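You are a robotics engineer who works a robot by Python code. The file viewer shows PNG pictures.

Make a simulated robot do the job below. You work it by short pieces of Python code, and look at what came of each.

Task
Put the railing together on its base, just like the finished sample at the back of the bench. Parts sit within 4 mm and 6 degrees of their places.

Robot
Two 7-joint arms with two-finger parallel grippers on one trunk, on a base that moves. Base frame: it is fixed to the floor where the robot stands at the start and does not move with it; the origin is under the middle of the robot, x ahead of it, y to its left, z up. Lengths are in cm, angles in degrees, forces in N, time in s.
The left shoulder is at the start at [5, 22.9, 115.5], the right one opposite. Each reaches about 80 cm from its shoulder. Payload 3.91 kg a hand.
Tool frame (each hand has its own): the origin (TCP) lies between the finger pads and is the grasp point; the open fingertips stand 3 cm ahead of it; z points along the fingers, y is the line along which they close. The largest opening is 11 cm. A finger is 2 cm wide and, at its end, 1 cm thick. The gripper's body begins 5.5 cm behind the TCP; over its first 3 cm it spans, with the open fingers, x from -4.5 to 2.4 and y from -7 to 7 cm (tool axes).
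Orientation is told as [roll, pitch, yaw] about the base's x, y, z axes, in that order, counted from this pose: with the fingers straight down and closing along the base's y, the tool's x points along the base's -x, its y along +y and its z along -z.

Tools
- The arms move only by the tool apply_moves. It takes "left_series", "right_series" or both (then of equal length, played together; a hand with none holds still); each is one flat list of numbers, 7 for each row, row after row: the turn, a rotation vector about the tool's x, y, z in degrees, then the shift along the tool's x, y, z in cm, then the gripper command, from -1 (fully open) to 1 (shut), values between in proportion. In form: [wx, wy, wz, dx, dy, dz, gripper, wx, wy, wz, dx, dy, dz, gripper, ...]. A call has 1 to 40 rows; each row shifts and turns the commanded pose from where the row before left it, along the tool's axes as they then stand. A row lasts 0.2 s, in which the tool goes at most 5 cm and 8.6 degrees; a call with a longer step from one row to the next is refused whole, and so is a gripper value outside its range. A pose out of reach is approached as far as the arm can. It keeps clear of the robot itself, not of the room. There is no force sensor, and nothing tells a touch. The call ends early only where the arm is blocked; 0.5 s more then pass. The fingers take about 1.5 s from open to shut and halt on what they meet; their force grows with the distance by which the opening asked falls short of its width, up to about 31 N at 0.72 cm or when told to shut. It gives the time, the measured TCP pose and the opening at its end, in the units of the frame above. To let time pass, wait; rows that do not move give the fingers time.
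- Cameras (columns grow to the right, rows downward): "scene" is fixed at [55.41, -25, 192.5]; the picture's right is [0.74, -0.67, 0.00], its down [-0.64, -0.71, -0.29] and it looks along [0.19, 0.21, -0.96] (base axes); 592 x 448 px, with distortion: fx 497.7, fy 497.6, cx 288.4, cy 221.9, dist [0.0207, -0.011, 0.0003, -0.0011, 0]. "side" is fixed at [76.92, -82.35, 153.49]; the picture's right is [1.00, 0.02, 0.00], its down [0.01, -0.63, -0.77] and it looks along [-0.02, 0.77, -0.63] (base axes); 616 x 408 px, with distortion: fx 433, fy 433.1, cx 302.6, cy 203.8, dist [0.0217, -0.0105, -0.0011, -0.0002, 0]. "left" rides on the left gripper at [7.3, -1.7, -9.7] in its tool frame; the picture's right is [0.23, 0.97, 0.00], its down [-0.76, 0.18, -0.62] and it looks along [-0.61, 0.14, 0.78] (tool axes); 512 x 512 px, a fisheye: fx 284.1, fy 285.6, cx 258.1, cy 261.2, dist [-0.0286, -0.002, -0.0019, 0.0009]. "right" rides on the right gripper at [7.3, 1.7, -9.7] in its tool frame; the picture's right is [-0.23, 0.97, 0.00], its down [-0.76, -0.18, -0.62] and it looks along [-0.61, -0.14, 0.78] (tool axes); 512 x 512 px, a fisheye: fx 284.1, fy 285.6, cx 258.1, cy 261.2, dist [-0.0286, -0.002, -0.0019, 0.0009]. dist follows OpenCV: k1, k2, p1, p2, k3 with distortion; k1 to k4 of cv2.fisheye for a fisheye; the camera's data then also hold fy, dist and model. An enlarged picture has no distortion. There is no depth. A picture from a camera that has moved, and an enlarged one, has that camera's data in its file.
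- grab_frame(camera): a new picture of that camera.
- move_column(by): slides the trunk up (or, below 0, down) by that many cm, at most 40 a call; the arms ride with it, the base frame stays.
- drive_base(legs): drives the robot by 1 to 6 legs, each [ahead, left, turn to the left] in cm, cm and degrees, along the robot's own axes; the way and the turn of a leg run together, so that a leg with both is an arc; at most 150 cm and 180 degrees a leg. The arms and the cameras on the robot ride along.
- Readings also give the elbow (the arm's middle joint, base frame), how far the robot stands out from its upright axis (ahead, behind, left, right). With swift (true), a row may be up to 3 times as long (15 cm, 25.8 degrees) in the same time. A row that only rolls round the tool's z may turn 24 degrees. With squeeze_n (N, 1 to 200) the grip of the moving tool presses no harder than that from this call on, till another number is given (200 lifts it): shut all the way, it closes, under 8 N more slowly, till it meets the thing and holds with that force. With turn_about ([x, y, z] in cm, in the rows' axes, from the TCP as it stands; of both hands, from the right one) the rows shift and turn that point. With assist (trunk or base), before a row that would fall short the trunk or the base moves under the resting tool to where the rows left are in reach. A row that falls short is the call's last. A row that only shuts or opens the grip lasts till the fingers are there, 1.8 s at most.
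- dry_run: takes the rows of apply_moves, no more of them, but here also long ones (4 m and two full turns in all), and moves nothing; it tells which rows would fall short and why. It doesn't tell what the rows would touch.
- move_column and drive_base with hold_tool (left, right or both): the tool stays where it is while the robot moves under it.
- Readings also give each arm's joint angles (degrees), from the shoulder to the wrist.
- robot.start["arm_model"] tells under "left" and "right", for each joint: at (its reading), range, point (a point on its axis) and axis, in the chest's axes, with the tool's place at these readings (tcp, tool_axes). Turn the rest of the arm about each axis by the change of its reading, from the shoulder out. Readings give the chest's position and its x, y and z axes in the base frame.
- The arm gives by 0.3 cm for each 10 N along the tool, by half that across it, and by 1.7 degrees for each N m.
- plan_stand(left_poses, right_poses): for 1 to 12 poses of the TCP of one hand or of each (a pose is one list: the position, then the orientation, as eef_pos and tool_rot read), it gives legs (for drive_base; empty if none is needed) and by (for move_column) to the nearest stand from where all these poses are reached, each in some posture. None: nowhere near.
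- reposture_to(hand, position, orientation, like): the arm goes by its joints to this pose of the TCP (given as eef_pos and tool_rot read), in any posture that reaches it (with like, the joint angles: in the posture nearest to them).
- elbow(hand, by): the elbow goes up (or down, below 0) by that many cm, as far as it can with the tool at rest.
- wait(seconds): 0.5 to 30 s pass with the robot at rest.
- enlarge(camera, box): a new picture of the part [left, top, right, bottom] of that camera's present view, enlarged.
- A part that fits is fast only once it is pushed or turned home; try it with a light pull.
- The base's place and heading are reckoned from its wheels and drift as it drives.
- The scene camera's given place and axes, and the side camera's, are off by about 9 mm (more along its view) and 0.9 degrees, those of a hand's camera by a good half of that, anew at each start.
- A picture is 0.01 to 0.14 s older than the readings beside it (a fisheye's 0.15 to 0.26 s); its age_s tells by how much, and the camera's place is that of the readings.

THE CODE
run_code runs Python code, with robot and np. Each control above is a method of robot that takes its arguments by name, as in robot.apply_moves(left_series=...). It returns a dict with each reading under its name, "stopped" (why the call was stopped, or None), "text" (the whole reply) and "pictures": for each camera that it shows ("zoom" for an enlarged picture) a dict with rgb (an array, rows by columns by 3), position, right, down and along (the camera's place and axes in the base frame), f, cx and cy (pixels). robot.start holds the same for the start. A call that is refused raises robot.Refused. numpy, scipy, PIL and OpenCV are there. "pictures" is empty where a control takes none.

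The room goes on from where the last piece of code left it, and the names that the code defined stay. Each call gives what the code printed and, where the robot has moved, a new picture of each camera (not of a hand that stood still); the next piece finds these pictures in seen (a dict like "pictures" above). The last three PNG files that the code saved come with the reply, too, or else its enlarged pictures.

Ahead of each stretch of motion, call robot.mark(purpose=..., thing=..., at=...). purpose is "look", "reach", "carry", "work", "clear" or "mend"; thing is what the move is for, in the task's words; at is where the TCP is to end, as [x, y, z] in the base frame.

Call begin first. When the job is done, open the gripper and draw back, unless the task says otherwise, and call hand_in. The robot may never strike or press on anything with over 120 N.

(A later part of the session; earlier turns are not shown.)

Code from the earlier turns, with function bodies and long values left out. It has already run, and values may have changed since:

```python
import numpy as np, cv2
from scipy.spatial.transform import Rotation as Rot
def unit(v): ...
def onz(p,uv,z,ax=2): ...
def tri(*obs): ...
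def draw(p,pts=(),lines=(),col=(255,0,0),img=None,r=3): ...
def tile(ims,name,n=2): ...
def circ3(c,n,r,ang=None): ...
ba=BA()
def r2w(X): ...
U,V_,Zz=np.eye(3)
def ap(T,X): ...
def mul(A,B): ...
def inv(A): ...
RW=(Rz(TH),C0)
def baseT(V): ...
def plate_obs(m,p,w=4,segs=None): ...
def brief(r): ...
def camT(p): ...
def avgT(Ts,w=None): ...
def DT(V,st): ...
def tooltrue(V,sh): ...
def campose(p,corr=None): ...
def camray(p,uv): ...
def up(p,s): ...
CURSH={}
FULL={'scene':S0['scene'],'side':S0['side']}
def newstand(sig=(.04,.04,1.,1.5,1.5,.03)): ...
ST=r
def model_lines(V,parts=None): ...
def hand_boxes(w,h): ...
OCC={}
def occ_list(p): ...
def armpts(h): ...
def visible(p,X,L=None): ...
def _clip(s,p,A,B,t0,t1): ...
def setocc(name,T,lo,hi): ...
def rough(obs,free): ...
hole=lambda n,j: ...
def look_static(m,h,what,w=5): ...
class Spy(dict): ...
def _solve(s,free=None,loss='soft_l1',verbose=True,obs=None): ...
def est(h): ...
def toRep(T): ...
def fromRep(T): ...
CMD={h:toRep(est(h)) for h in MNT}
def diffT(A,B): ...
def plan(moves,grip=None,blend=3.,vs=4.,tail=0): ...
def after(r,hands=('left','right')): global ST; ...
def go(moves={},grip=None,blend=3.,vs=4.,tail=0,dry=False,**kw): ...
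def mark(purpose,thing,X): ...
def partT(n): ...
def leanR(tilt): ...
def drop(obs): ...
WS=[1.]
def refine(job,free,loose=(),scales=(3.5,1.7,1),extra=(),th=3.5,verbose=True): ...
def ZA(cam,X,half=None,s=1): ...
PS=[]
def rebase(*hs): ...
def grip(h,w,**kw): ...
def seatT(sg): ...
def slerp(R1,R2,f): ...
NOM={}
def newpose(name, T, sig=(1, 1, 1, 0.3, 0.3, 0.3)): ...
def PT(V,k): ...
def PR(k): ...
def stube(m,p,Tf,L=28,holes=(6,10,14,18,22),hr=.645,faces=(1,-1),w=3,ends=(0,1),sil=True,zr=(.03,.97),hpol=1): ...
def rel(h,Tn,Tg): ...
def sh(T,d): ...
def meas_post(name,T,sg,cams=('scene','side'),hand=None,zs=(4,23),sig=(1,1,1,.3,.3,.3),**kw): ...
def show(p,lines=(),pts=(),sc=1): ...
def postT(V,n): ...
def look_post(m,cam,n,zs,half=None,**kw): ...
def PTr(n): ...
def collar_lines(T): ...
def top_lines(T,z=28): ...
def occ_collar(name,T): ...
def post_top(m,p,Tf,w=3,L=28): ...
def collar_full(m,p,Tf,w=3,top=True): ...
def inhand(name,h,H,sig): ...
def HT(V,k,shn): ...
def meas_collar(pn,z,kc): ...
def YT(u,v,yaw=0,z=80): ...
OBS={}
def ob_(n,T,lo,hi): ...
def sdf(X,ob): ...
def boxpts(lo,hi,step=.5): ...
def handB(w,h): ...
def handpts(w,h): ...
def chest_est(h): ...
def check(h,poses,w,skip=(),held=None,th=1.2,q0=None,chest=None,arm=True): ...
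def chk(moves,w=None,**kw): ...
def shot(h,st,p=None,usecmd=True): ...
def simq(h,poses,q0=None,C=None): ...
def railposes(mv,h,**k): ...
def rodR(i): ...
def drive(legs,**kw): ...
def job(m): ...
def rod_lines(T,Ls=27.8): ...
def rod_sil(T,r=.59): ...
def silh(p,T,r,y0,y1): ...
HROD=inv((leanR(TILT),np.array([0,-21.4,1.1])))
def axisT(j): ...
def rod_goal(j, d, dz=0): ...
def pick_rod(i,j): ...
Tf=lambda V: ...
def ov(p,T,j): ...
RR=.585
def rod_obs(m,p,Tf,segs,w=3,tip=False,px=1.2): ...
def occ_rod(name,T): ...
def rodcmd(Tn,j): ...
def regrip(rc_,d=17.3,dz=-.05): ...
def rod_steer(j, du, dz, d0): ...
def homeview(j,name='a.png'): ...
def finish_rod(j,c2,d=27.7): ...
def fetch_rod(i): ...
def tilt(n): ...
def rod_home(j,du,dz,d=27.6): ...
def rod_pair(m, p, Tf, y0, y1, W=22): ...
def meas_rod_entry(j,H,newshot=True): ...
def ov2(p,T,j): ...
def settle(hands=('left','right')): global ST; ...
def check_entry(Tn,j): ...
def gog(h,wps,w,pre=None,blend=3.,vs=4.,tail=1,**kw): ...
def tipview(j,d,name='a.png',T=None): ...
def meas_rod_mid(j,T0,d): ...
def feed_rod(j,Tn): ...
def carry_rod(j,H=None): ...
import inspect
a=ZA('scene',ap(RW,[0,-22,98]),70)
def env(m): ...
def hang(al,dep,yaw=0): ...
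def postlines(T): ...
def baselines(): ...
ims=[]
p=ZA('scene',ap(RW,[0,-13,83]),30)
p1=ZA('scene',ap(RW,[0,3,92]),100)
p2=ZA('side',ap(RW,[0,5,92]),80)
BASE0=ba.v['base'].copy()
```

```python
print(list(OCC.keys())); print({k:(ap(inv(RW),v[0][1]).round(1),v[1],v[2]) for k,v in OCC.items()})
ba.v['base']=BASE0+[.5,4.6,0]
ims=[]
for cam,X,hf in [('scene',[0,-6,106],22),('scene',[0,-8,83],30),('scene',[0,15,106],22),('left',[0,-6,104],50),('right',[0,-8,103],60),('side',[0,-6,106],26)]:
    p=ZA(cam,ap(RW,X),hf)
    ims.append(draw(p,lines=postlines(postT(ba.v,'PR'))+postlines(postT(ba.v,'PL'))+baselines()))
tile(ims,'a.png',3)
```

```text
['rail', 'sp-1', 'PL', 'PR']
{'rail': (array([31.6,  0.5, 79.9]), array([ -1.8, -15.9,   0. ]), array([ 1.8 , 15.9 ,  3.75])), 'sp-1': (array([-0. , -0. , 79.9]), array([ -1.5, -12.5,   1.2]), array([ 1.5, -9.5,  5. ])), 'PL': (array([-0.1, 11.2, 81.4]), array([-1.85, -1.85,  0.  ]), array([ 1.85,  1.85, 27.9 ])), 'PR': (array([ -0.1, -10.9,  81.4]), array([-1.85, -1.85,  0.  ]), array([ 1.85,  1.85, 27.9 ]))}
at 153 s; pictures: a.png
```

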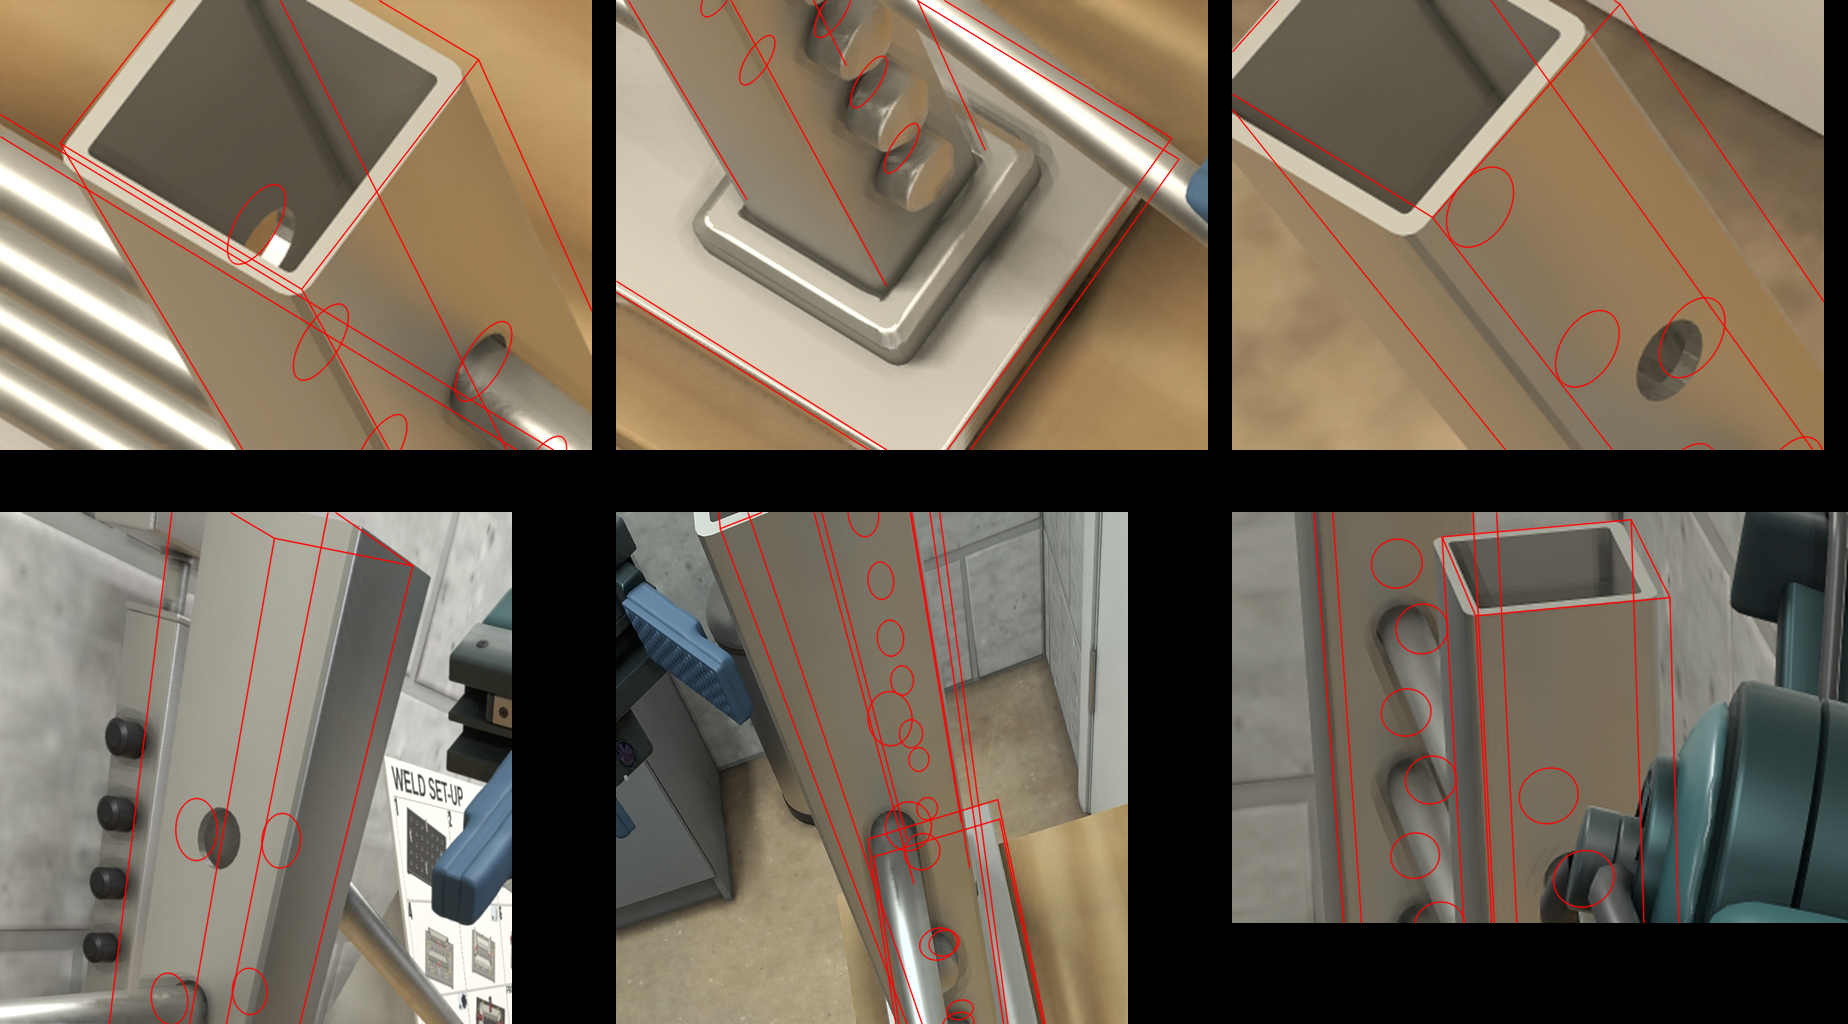

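```python
ba.v['base']=BASE0+[.22,4.6,.8]
def upd_rail():
    for n in ('PL','PR'):
        setocc(n,postT(ba.v,n),(-1.85,-1.85,0),(1.85,1.85,27.9)); ob_(n,PTr(n),*OBS[n][1:]); ob_(n+'c',PTr(n),*OBS[n+'c'][1:])
    ob_('base',partT('base'),*OBS['base'][1:])
    for j in range(5):
        for nm in ('rodin%d','headin%d','capin%d'):
            if nm%j in OBS: ob_(nm%j,rod_goal(j,27.65),*OBS[nm%j][1:])
print({n:(OBS[n][0][1].round(1),OBS[n][1],OBS[n][2]) for n in ['base','PL','PLc','PR','PRc']})
OCC.pop('sp-1',None)
def jobbase(m,holes=(22,),side=True):
    PS[:]=[]
    for n in ('PL','PR'):
        setocc(n,postT(ba.v,n),(-1.85,-1.85,0),(1.85,1.85,27.9))
    for n in ('PL','PR'):
        T=postT(ba.v,n); p=ZA('scene',ap(T,[0,0,27]),22); post_top(m,p,lambda V,n=n:postT(V,n)); PS.append(p)
        if side: p=ZA('side',ap(T,[0,0,26]),22); stube(m,p,lambda V,n=n:postT(V,n),ends=(1,),zr=(.78,.97),holes=holes if n=='PL' else ()); PS.append(p)
    for y in (-13,8):
        p=ZA('scene',ap(baseT(ba.v),[-3,y,1.4]),35); plate_obs(m,p,3); PS.append(p)
m=refine(jobbase,['base'],scales=(4,2,1)); ba.show('base'); tile([m.img(p) for p in PS],'a.png',3); drop(m.new); print(ba.v['base']-BASE0)
```

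```text
{'base': (array([-0.1,  0.1, 80. ]), array([ -5., -16.,   0.]), array([ 5. , 16. ,  1.4])), 'PL': (array([-0.1, 11.2, 81.4]), array([-2., -2.,  0.]), array([ 2.,  2., 28.])), 'PLc': (array([-0.1, 11.2, 81.4]), array([-3., -3.,  0.]), array([3. , 3. , 1.4])), 'PR': (array([ -0.1, -10.9,  81.4]), array([-2., -2.,  0.]), array([ 2.,  2., 28.])), 'PRc': (array([ -0.1, -10.9,  81.4]), array([-3., -3.,  0.]), array([3. , 3. , 1.4]))}
cost 53.5 n 48 it 5
dropped ['end11', 'topin1', 'plate0', 'plate0']
base [0.062 4.745 0.865] +- [0.004 0.007 0.02 ]
[0.139 4.617 0.744]
at 153 s; pictures: a.png
```

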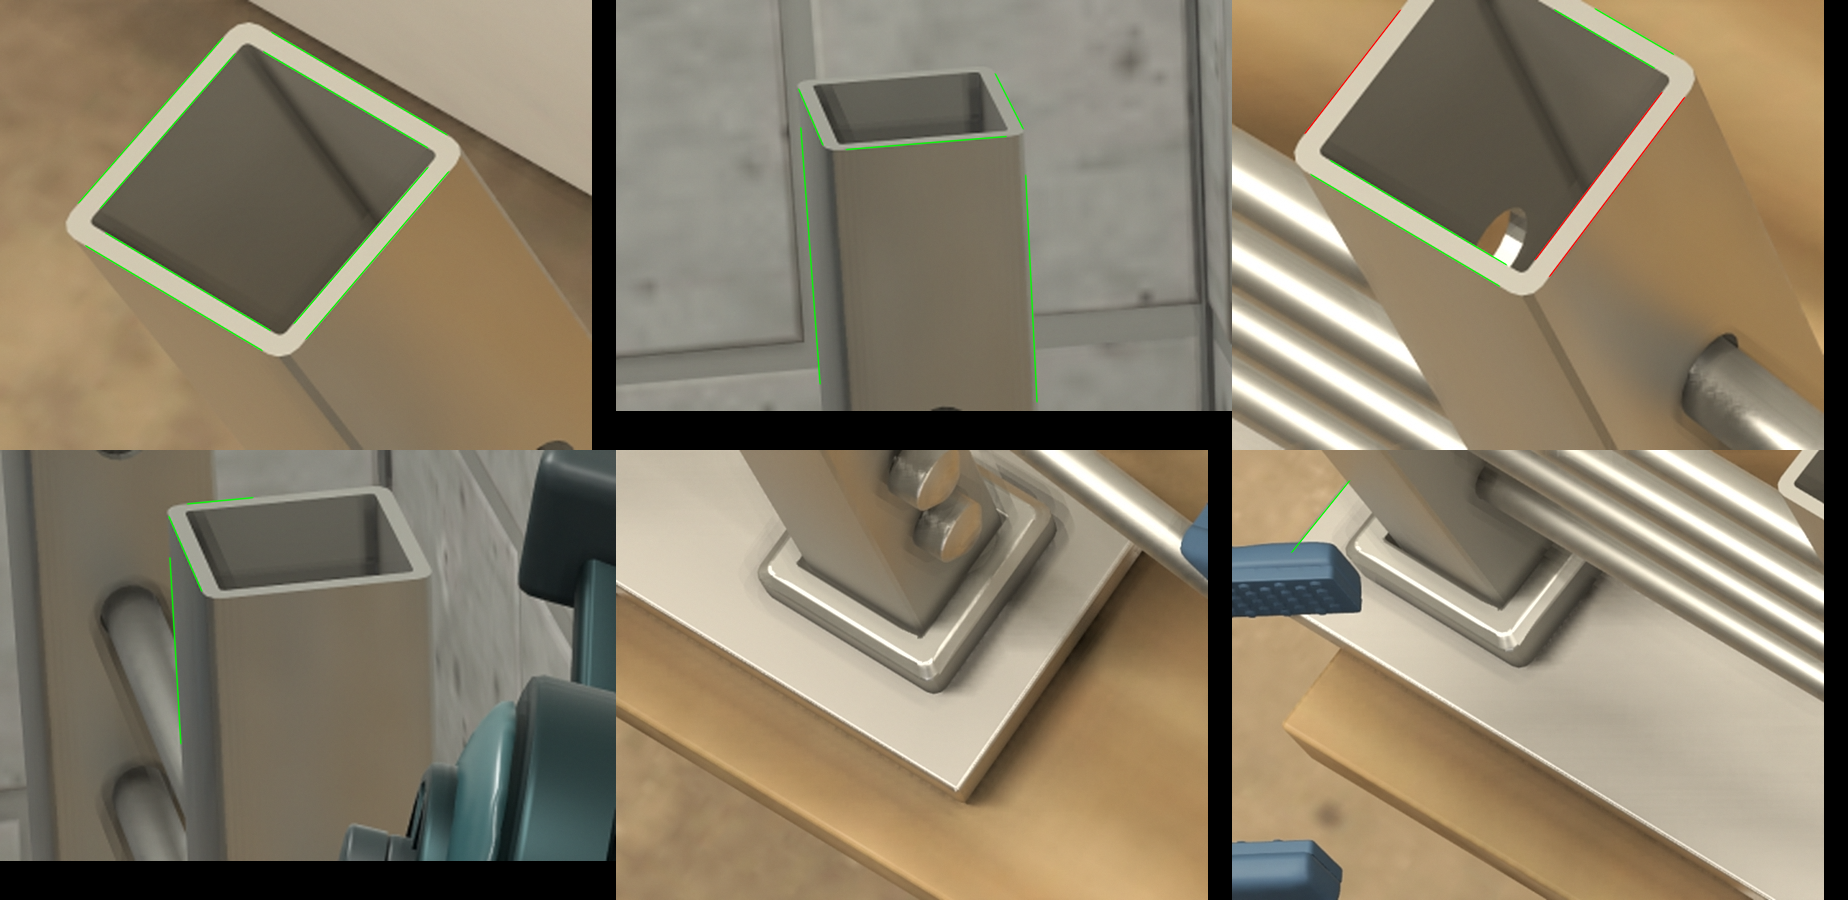

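```python
upd_rail()
sl,sr=CURSH['left'],CURSH['right']; ba.v[sl]=np.zeros(6); ba.v[sr]=np.zeros(6)
def env(m):
    PS[:]=[]
    for z in (22,8): PS.extend(look_post(m,'left','PR',[z],50,ends=(1,),zr=(.08,.97),holes=(22,)))
    PS.extend(look_post(m,'left','PL',[20],70,ends=(1,),holes=())); PS.extend(look_static(m,'left',['C01'],3)); look_static(m,'left',['rail:-11'],3)
    PS.extend(look_post(m,'right','PR',[20],70,ends=(1,),zr=(.08,.97),holes=())); PS.extend(look_static(m,'right',['rail:-11','C4'],3)); plate_obs(m,ZA('right',r2w([0,-10,81]),50),3)
m0=refine(env,[sl,sr],[sl,sr],scales=(6,3,1.5,1)); ba.show(sl,sr); tile([m0.img(p) for p in PS[:6]],'b.png',3); drop(m0.new)
A=axisT(4); piv=ap(A,[0,-1.87,0]); print(piv)
X,e=tri((a,(495,374)),(ZA('left',ap(RW,[0,-22,98]),90),(249,370))); Xh=ap(inv(RW),X); print(Xh,e)
dv=piv-Xh; al=np.degrees(np.arcsin(unit(dv)[2])); yaw=np.degrees(np.arctan2(-dv[0],dv[1]))-ba.v['base'][2]; dep=28.1-np.linalg.norm(dv); print(al,yaw,dep)
def rodov(T0,name='a.png',views=[('scene',-27,16),('left',-27,16),('right',-4,40),('scene',-2,16),('left',-10,40),('right',-12,60)]):
    T=mul(RW,T0); ims=[]
    for cam,y,hf in views:
        p=ZA(cam,ap(T,[0,y,0]),hf)
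        ims.append(draw(p,lines=[l for y in np.arange(-.3,-27,-2) for l in silh(p,T,RR,y,y-.7)]+[ap(T,circ3([0,yy,0],V_,r)) for yy,r in [(-.3,RR),(0,.35),(-27.65,.925),(-28.6,.925)]]))
    tile(ims,name,3)
T0=hang(al,dep,yaw); rodov(T0)
```

```text
cost 54.2 n 120 it 0
s98l [-0.102  0.109 -0.038  0.04  -0.237 -0.209] +- [0.042 0.048 0.03  0.025 0.018 0.038]
s97r [ 0.138 -0.011 -0.034  0.001  0.125  0.059] +- [0.065 0.111 0.06  0.042 0.031 0.041]
[  0.284  -8.082 103.364]
[ -0.274 -33.233  93.792] [0.21, 0.21]
20.832403557593974 -2.1361929052989894 1.1837144894998346
at 153 s; pictures: b.png, a.png
```

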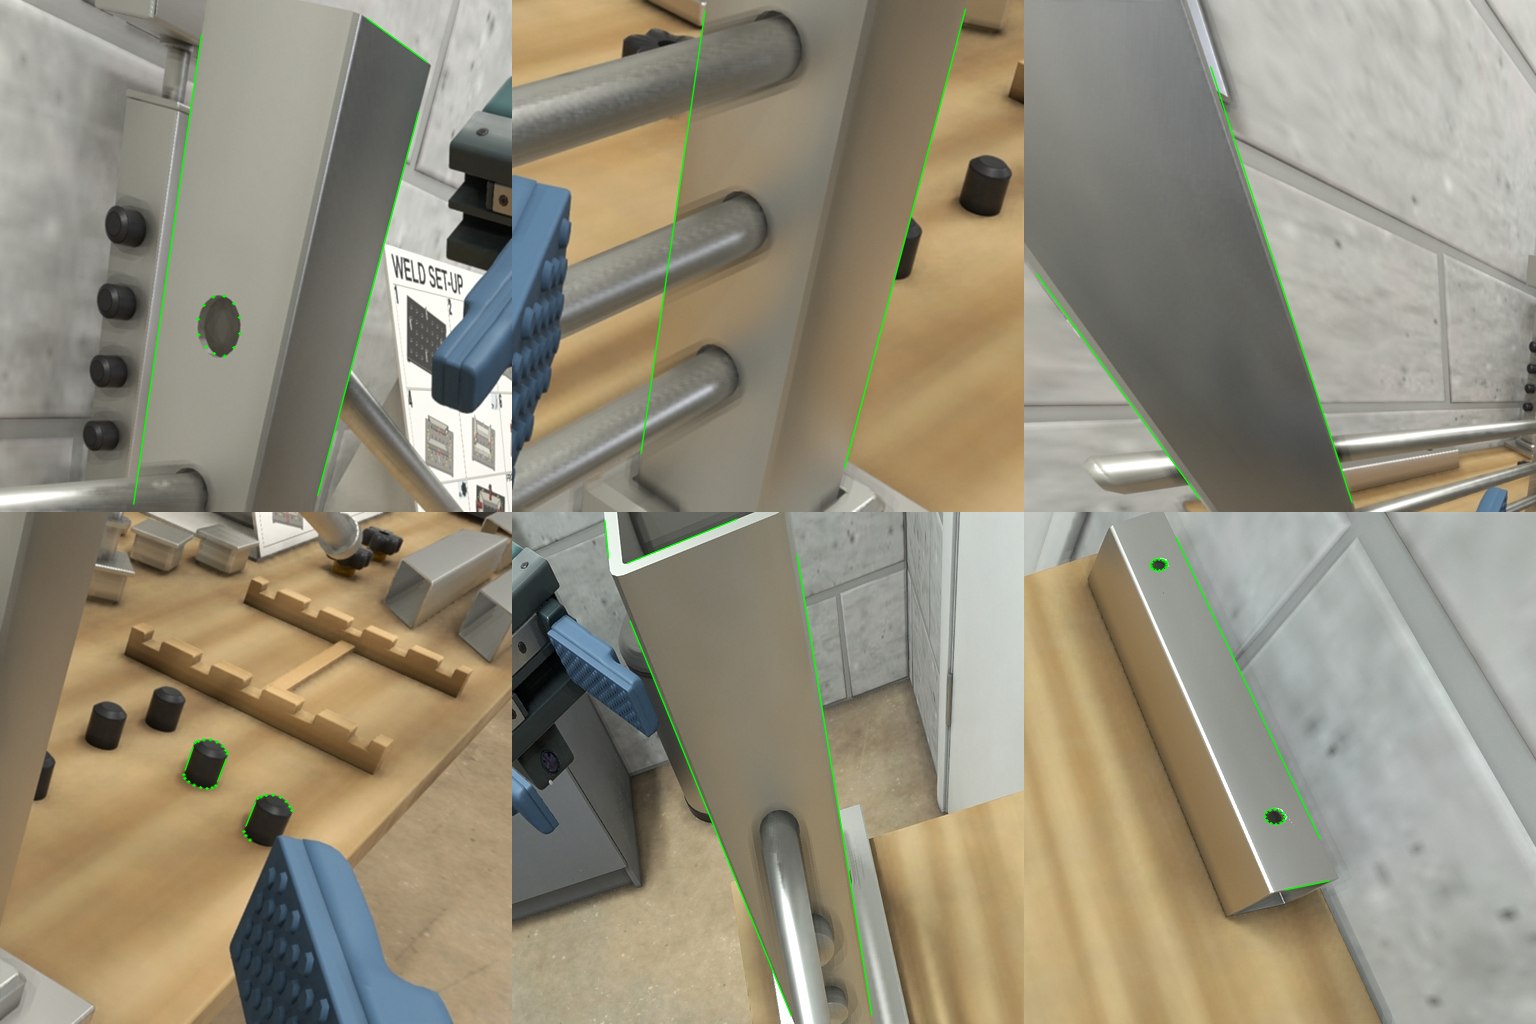

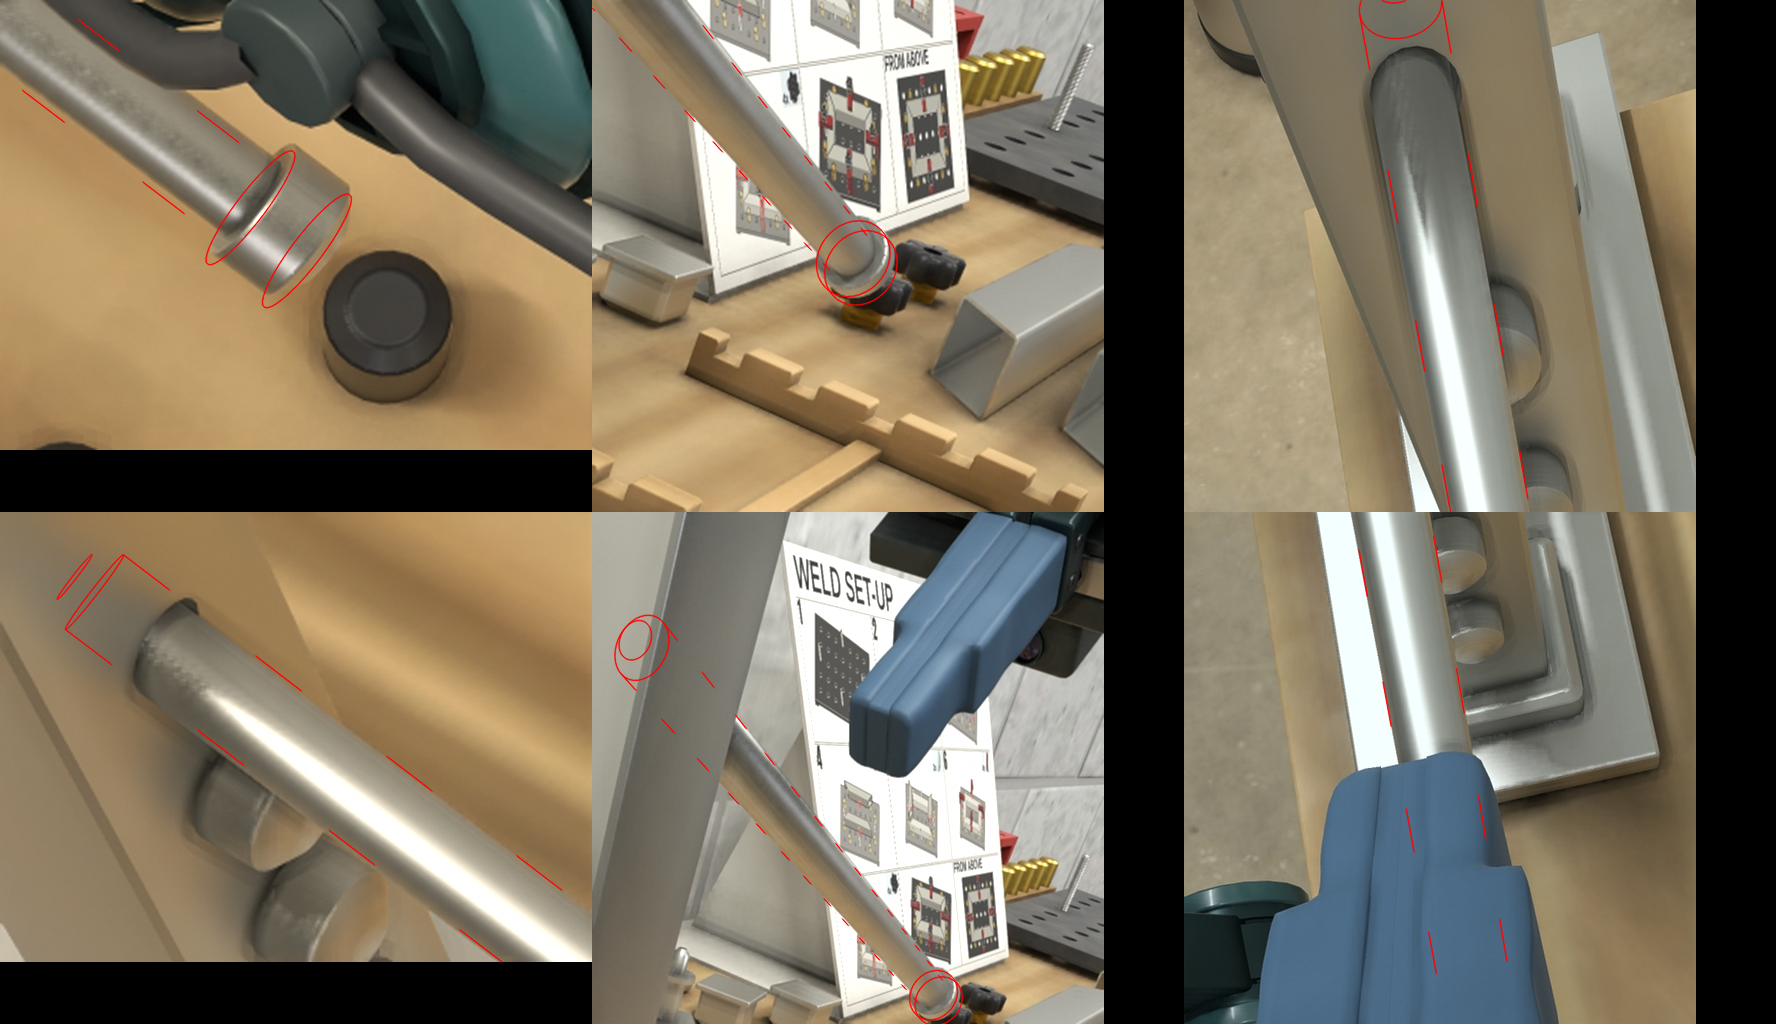

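```python
k=newpose('rodhang',T0,(1.,.01,1.5,.1,.3,.1)); Tf=lambda V:PT(V,k); T=NOM[k]
def job(m):
    PS[:]=[]
    p=ZA('scene',ap(T,[0,-6,0]),25); rod_obs(m,p,Tf,[(-2.5,-6),(-6,-10)],w=3); PS.append(p)
    p=ZA('scene',ap(T,[0,-27,0]),16); rod_obs(m,p,Tf,[(-24.3,-27)],w=4); m.cyl(p,lambda V:(ap(Tf(V),[0,-27.75,0]),ap(Tf(V),[0,-28.45,0]),.925),'head',w=4,t0=0,t1=1,px=2); PS.append(p)
    p=ZA('left',ap(T,[0,-10,0]),40); rod_obs(m,p,Tf,[(-8,-14),(-14,-22)],w=3); PS.append(p)
    p=ZA('right',ap(T,[0,-4,0]),40); rod_obs(m,p,Tf,[(-2.5,-5),(-5,-8)],w=3); PS.append(p)
    p=ZA('right',ap(T,[0,-12,0]),60); rod_obs(m,p,Tf,[(-8,-11)],w=3); PS.append(p)
m=refine(job,[k,sl],scales=(3,1.7,1),extra=m0.new); drop(m.new); Th=PR(k); print(diffT(T0,Th)); rodov(Th)
def HR(L,tilt=50,dz=1.1):
    a=np.radians(tilt); y=np.array([np.cos(a),0,np.sin(a)]); R=np.stack([[0,1,0],y,np.cross([0,1,0],y)],1); return (R,np.array([0,0,dz])+L*y)
print(HR(20.09),HROD)
Hm=HR(21.2); G=mul(Th,inv(Hm)); G=(G[0],G[1]); print(G)
Gc=rel('right',est('right'),G); nrm=Th[0][:,2]
pre=(Gc[0],Gc[1]+nrm*3.5)
ob_('hang',Th,(-.58,-27.6,-.58),(.58,0,.58)); ob_('hangh',Th,(-.93,-28.6,-.93),(.93,-27.6,.93))
chk({'right':[pre+(2.,),Gc+(1.,)]},w=3.6,th=2.,blend=1.5)
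go({'right':[pre+(2.,),Gc+(1.,)]},grip={'right':3.6},blend=1.5,dry=True)
```

```text
cost 74.9 n 148 it 0
[-0.061  0.011 -0.045 -0.366 -0.141  0.393]
(array([[ 0.   ,  0.643,  0.766],
       [ 1.   ,  0.   ,  0.   ],
       [ 0.   ,  0.766, -0.643]]), array([12.914,  0.   , 16.49 ])) (array([[ 0.   ,  0.643,  0.766],
       [ 1.   , -0.   ,  0.   ],
       [ 0.   ,  0.766, -0.643]]), array([12.913,  0.   , 17.1  ]))
(array([[ 0.003,  1.   ,  0.016],
       [ 0.334, -0.016,  0.942],
       [ 0.942,  0.003, -0.334]]), array([ -0.059, -27.861,  96.694]))
right N 9 close: {('hang', 'hand'): (0.93, 8), ('hangh', 'hand'): (1.77, 8)} | ik err 0.0 margin 16 q [57, 65, -78, 123, -46, 32, -72] elbow [-18. -70. 108.]
DRY 9 every row is in reach
at 153 s; pictures: scene, side, a.png
```

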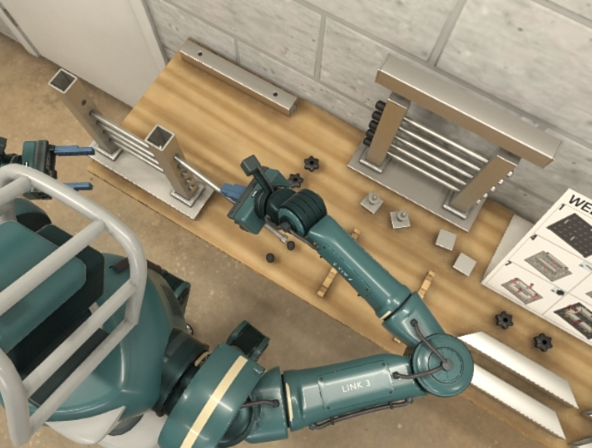

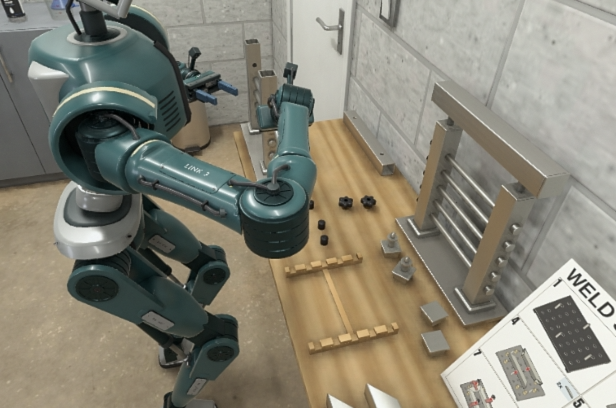

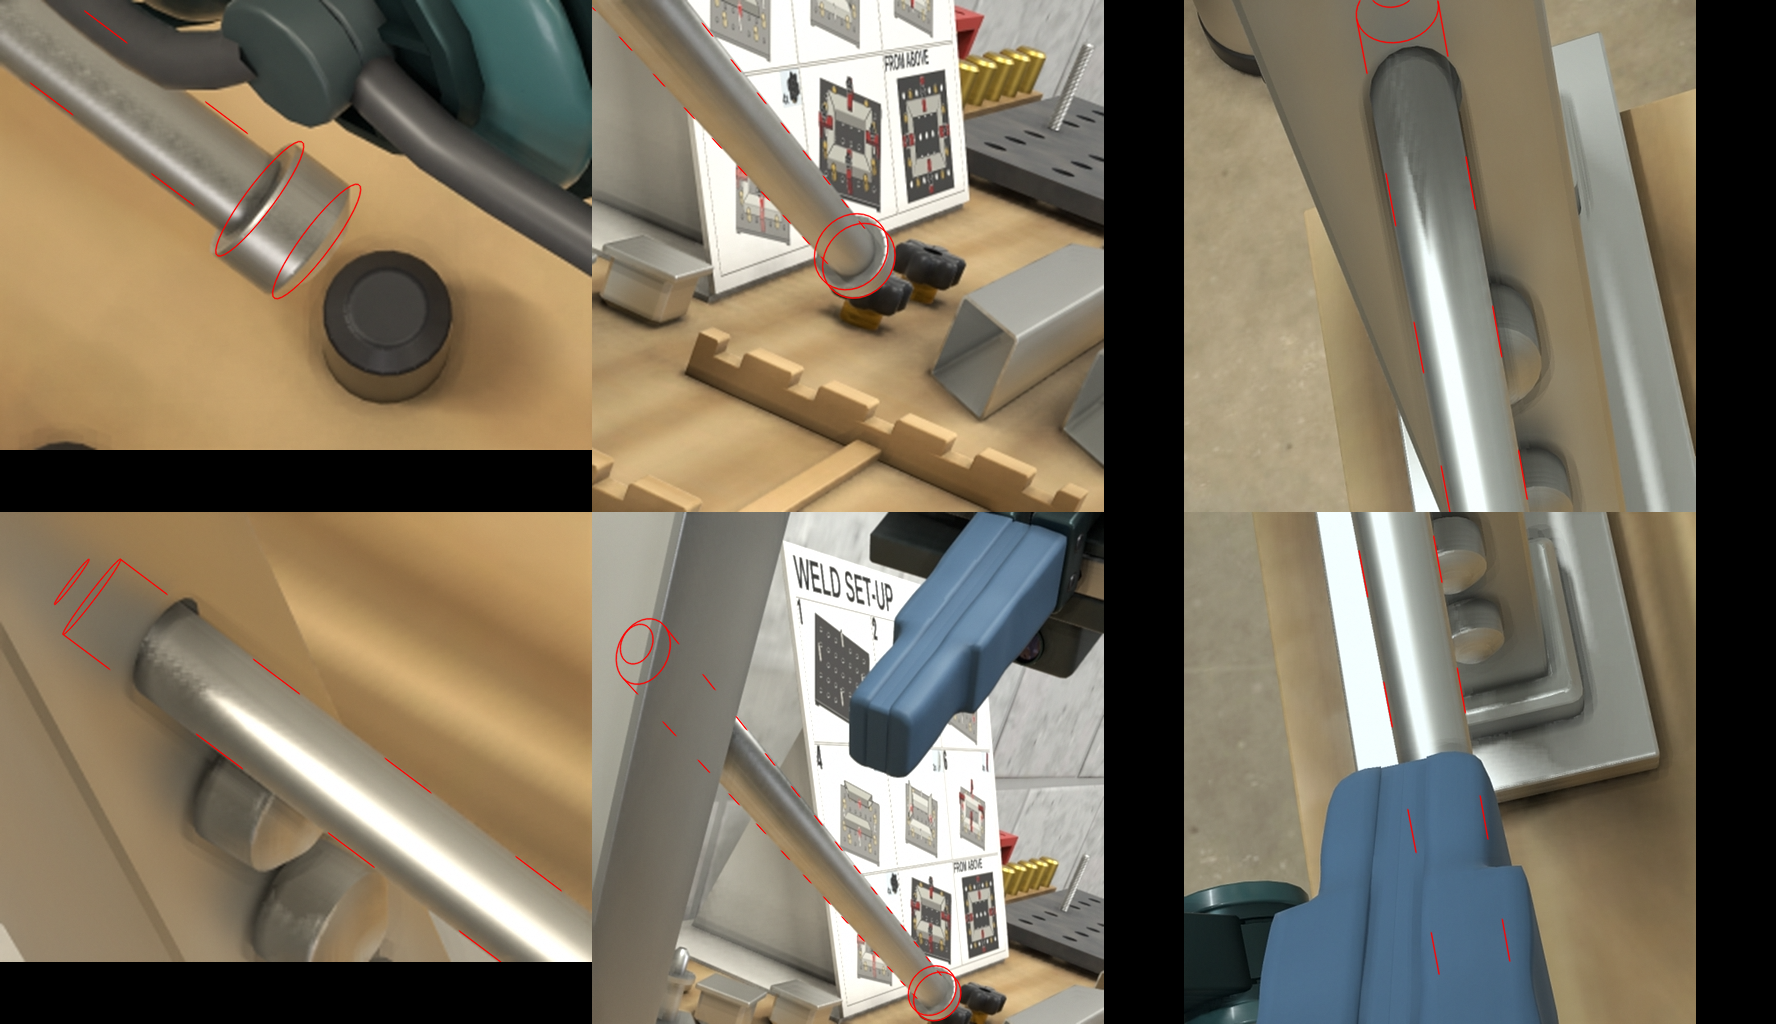

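```python
Hm=HR(21.2,dz=1.3); G=mul(Th,inv(Hm)); Gc=rel('right',est('right'),G); pre=(Gc[0],Gc[1]+nrm*4.)
mark('mend','rod',G[1])
go({'right':[pre+(1.8,),Gc+(1.,)]},grip={'right':3.6},blend=1.5,tail=2)
T=mul(RW,Th)
ims=[]
for cam,y,hf in [('right',-19,70),('left',-22,30),('scene',-18,40)]:
    if cam=='left': shot('left',ST,usecmd=False); ba.v[CURSH['left']]=ba.v[sl].copy()
    p=ZA(cam,ap(T,[0,y,0]),hf); ims.append(draw(p,lines=[l for y in np.arange(-.3,-27,-2) for l in silh(p,T,RR,y,y-.7)]))
tile(ims,'a.png',3)
```

```text
t 155.8 stopped None chest z 115.48
  right [ -0.28 -28.32  96.86] act-cmd [ 0.07  0.01 -0.04 -0.14 -0.03 -0.11] w 3.61 q [57, 65, -78, 123, -46, 33, -73] elb [-18. -70. 108.]
at 156 s; pictures: scene, right, side, a.png
```

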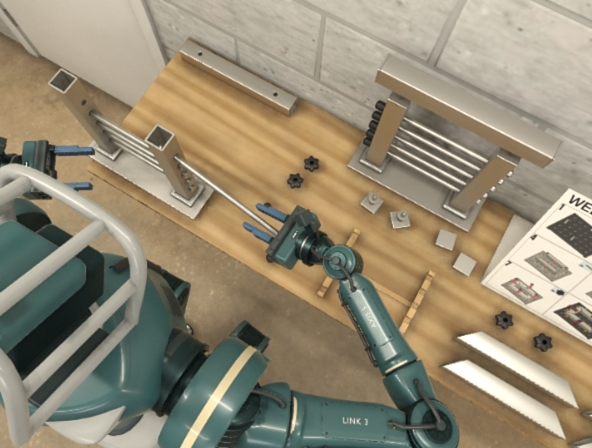

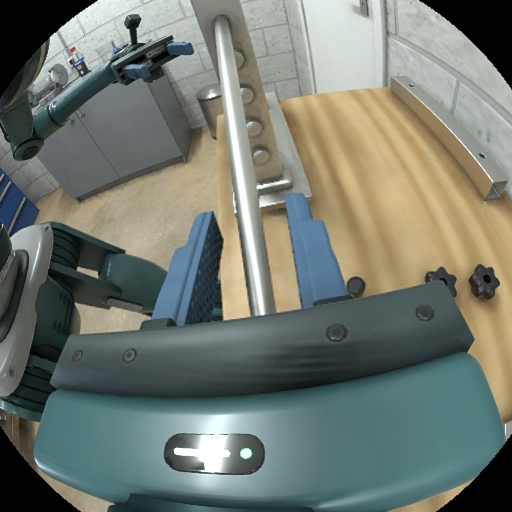

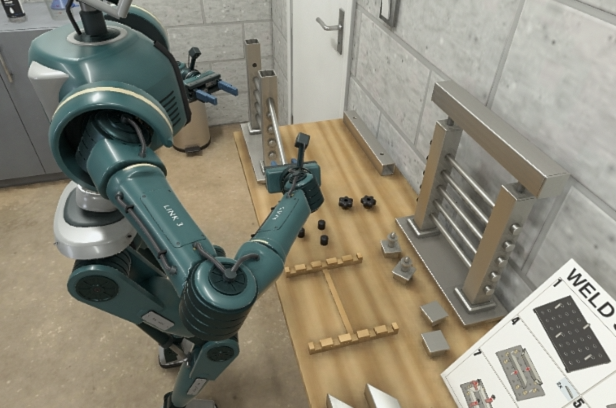

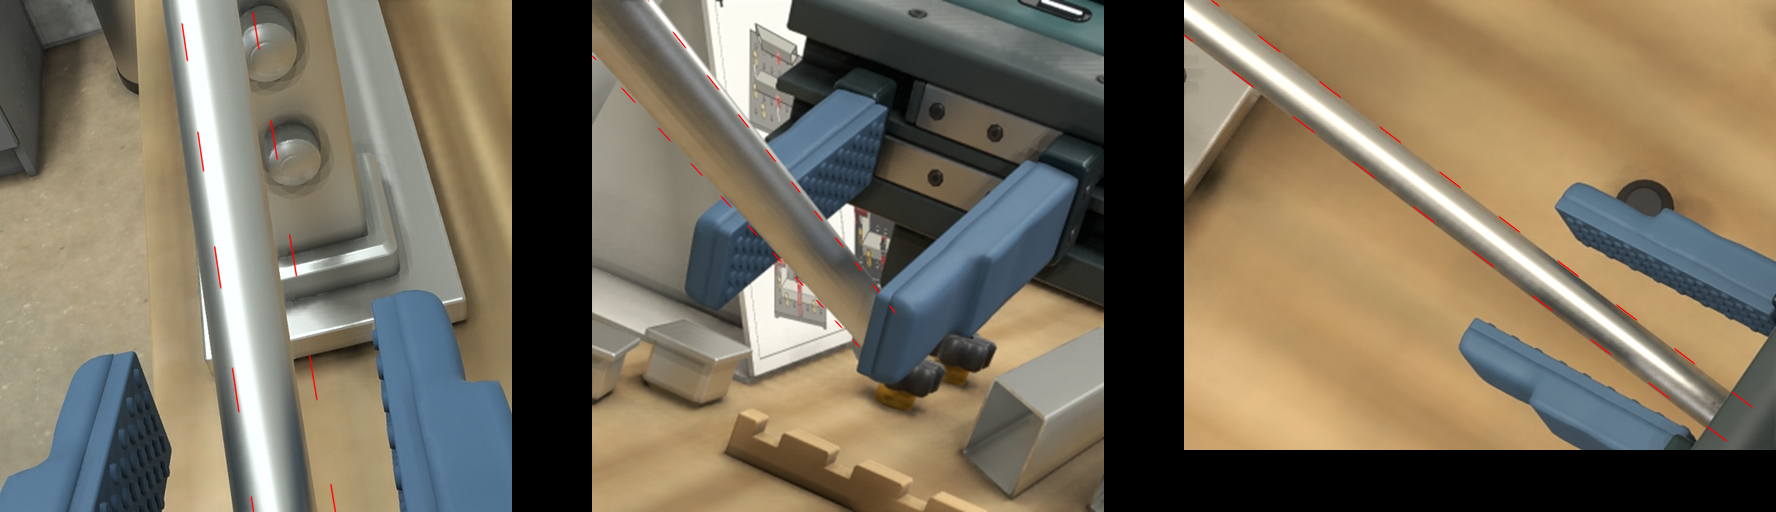

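```python
sr=CURSH['right']
def envr(m):
    PS[:]=[]
    setocc('rod',mul(RW,Th),(-.62,-28,-.62),(.62,.0,.62))
    PS.extend(look_post(m,'right','PR',[16],70,ends=(),zr=(.08,.97),holes=())); PS.extend(look_static(m,'right',['rail:-11','rail:11'],3)); plate_obs(m,ZA('right',r2w([0,-10,81]),50),3); OCC.pop('rod')
    p=ZA('right',ap(T,[0,-16,0]),70); rod_pair(m,p,lambda V:mul(RW,Th),-11,-20,W=24 if WS[0]>1.5 else 6); PS.append(p)
m=refine(envr,[sr],[sr],scales=(4,2,1)); ba.show(sr); tile([m.img(p) for p in PS],'a.png',3); drop(m.new)
E=est('right'); print('hand-cmd',diffT(fromRep(CMD['right']),E),'hand-goal',diffT(G,E))
Hact=mul(inv(E),Th); print(ap(Hact,[0,-21.2,0]))
```

```text
cost 13.4 n 70 it 0
s99r [ 0.189  0.035 -0.049  0.05   0.082  0.224] +- [0.078 0.093 0.093 0.082 0.023 0.085]
hand-cmd [ 0.314  0.274 -0.154 -0.165 -0.022  0.038] hand-goal [ 0.024 -0.009 -0.022 -0.127  0.154  0.106]
[ 0.026 -0.02   1.3  ]
at 156 s; pictures: a.png
```

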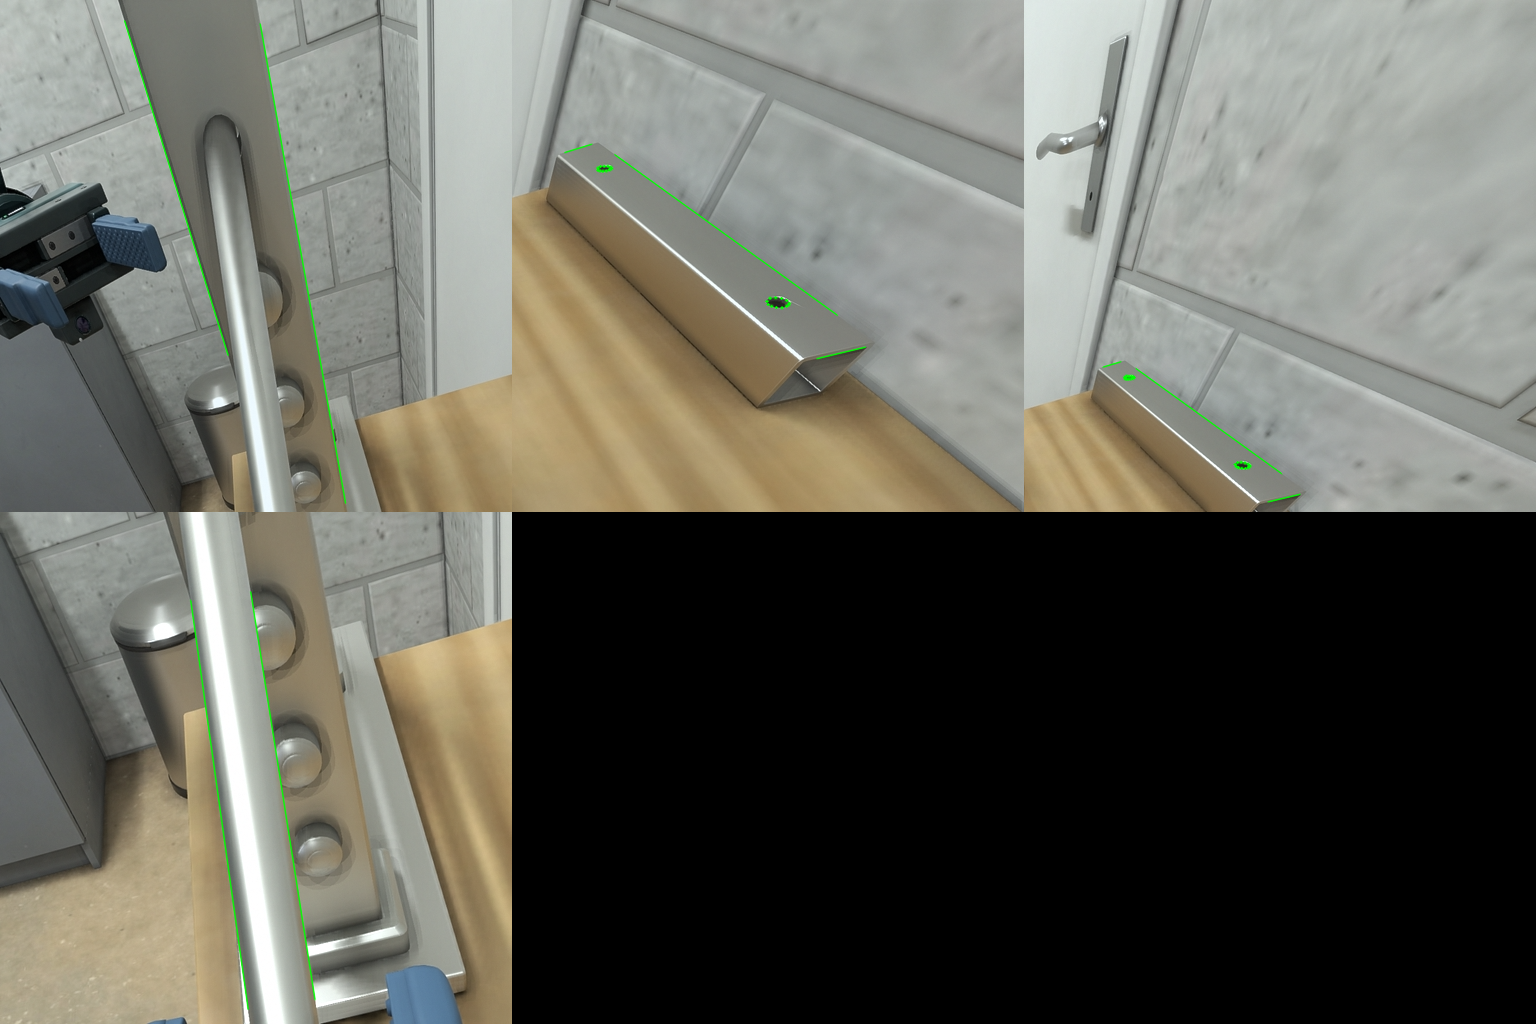

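```python
D=mul(fromRep(CMD['right']),inv(E)); hold=lambda Tr:mul(D,mul(Tr,inv(Hact)))
A=axisT(4); piv=ap(A,[0,-1.87,0]); q0_=ap(inv(Th),piv); print('pivot in rod frame',q0_)
def swing(s):
    R=Rot.from_rotvec(Rot.from_matrix(A[0]@Th[0].T).as_rotvec()*s).as_matrix()@Th[0]; q=q0_*(1-s)+np.array([0,-2.47,0])*s
    return (R,piv-R@q)
wps=[hold(swing(s))+(1.,) for s in (.2,.4,.6,.8,1.)]
mark('mend','rod',wps[-1][1])
grip('right',0)
go({'right':wps},blend=.5,tail=2)
shot('left',ST,usecmd=False); ba.v[CURSH['left']]=ba.v[sl].copy()
T=mul(RW,swing(1)); rodov(swing(1),views=[('scene',-2,16),('left',-14,30),('right',-4,40),('side',-4,20),('scene',-14,25),('right',-14,60)])
```

```text
pivot in rod frame [ 0.052 -1.178  0.038]
t 156.8 stopped None chest z 115.48
  right [ -0.28 -28.32  96.86] act-cmd [ 0.07  0.01 -0.03 -0.14 -0.03 -0.11] w 1.14 q [57, 65, -78, 123, -46, 33, -73] elb [-18. -70. 108.]
t 159.3 stopped None chest z 115.16
  right [  0.3  -28.11 104.28] act-cmd [ 0.01  0.01 -0.06 -0.08  0.01 -0.08] w 1.14 q [88, 60, -85, 126, -63, 49, -34] elb [-14. -69. 115.]
at 159 s; pictures: scene, right, side, a.png
```

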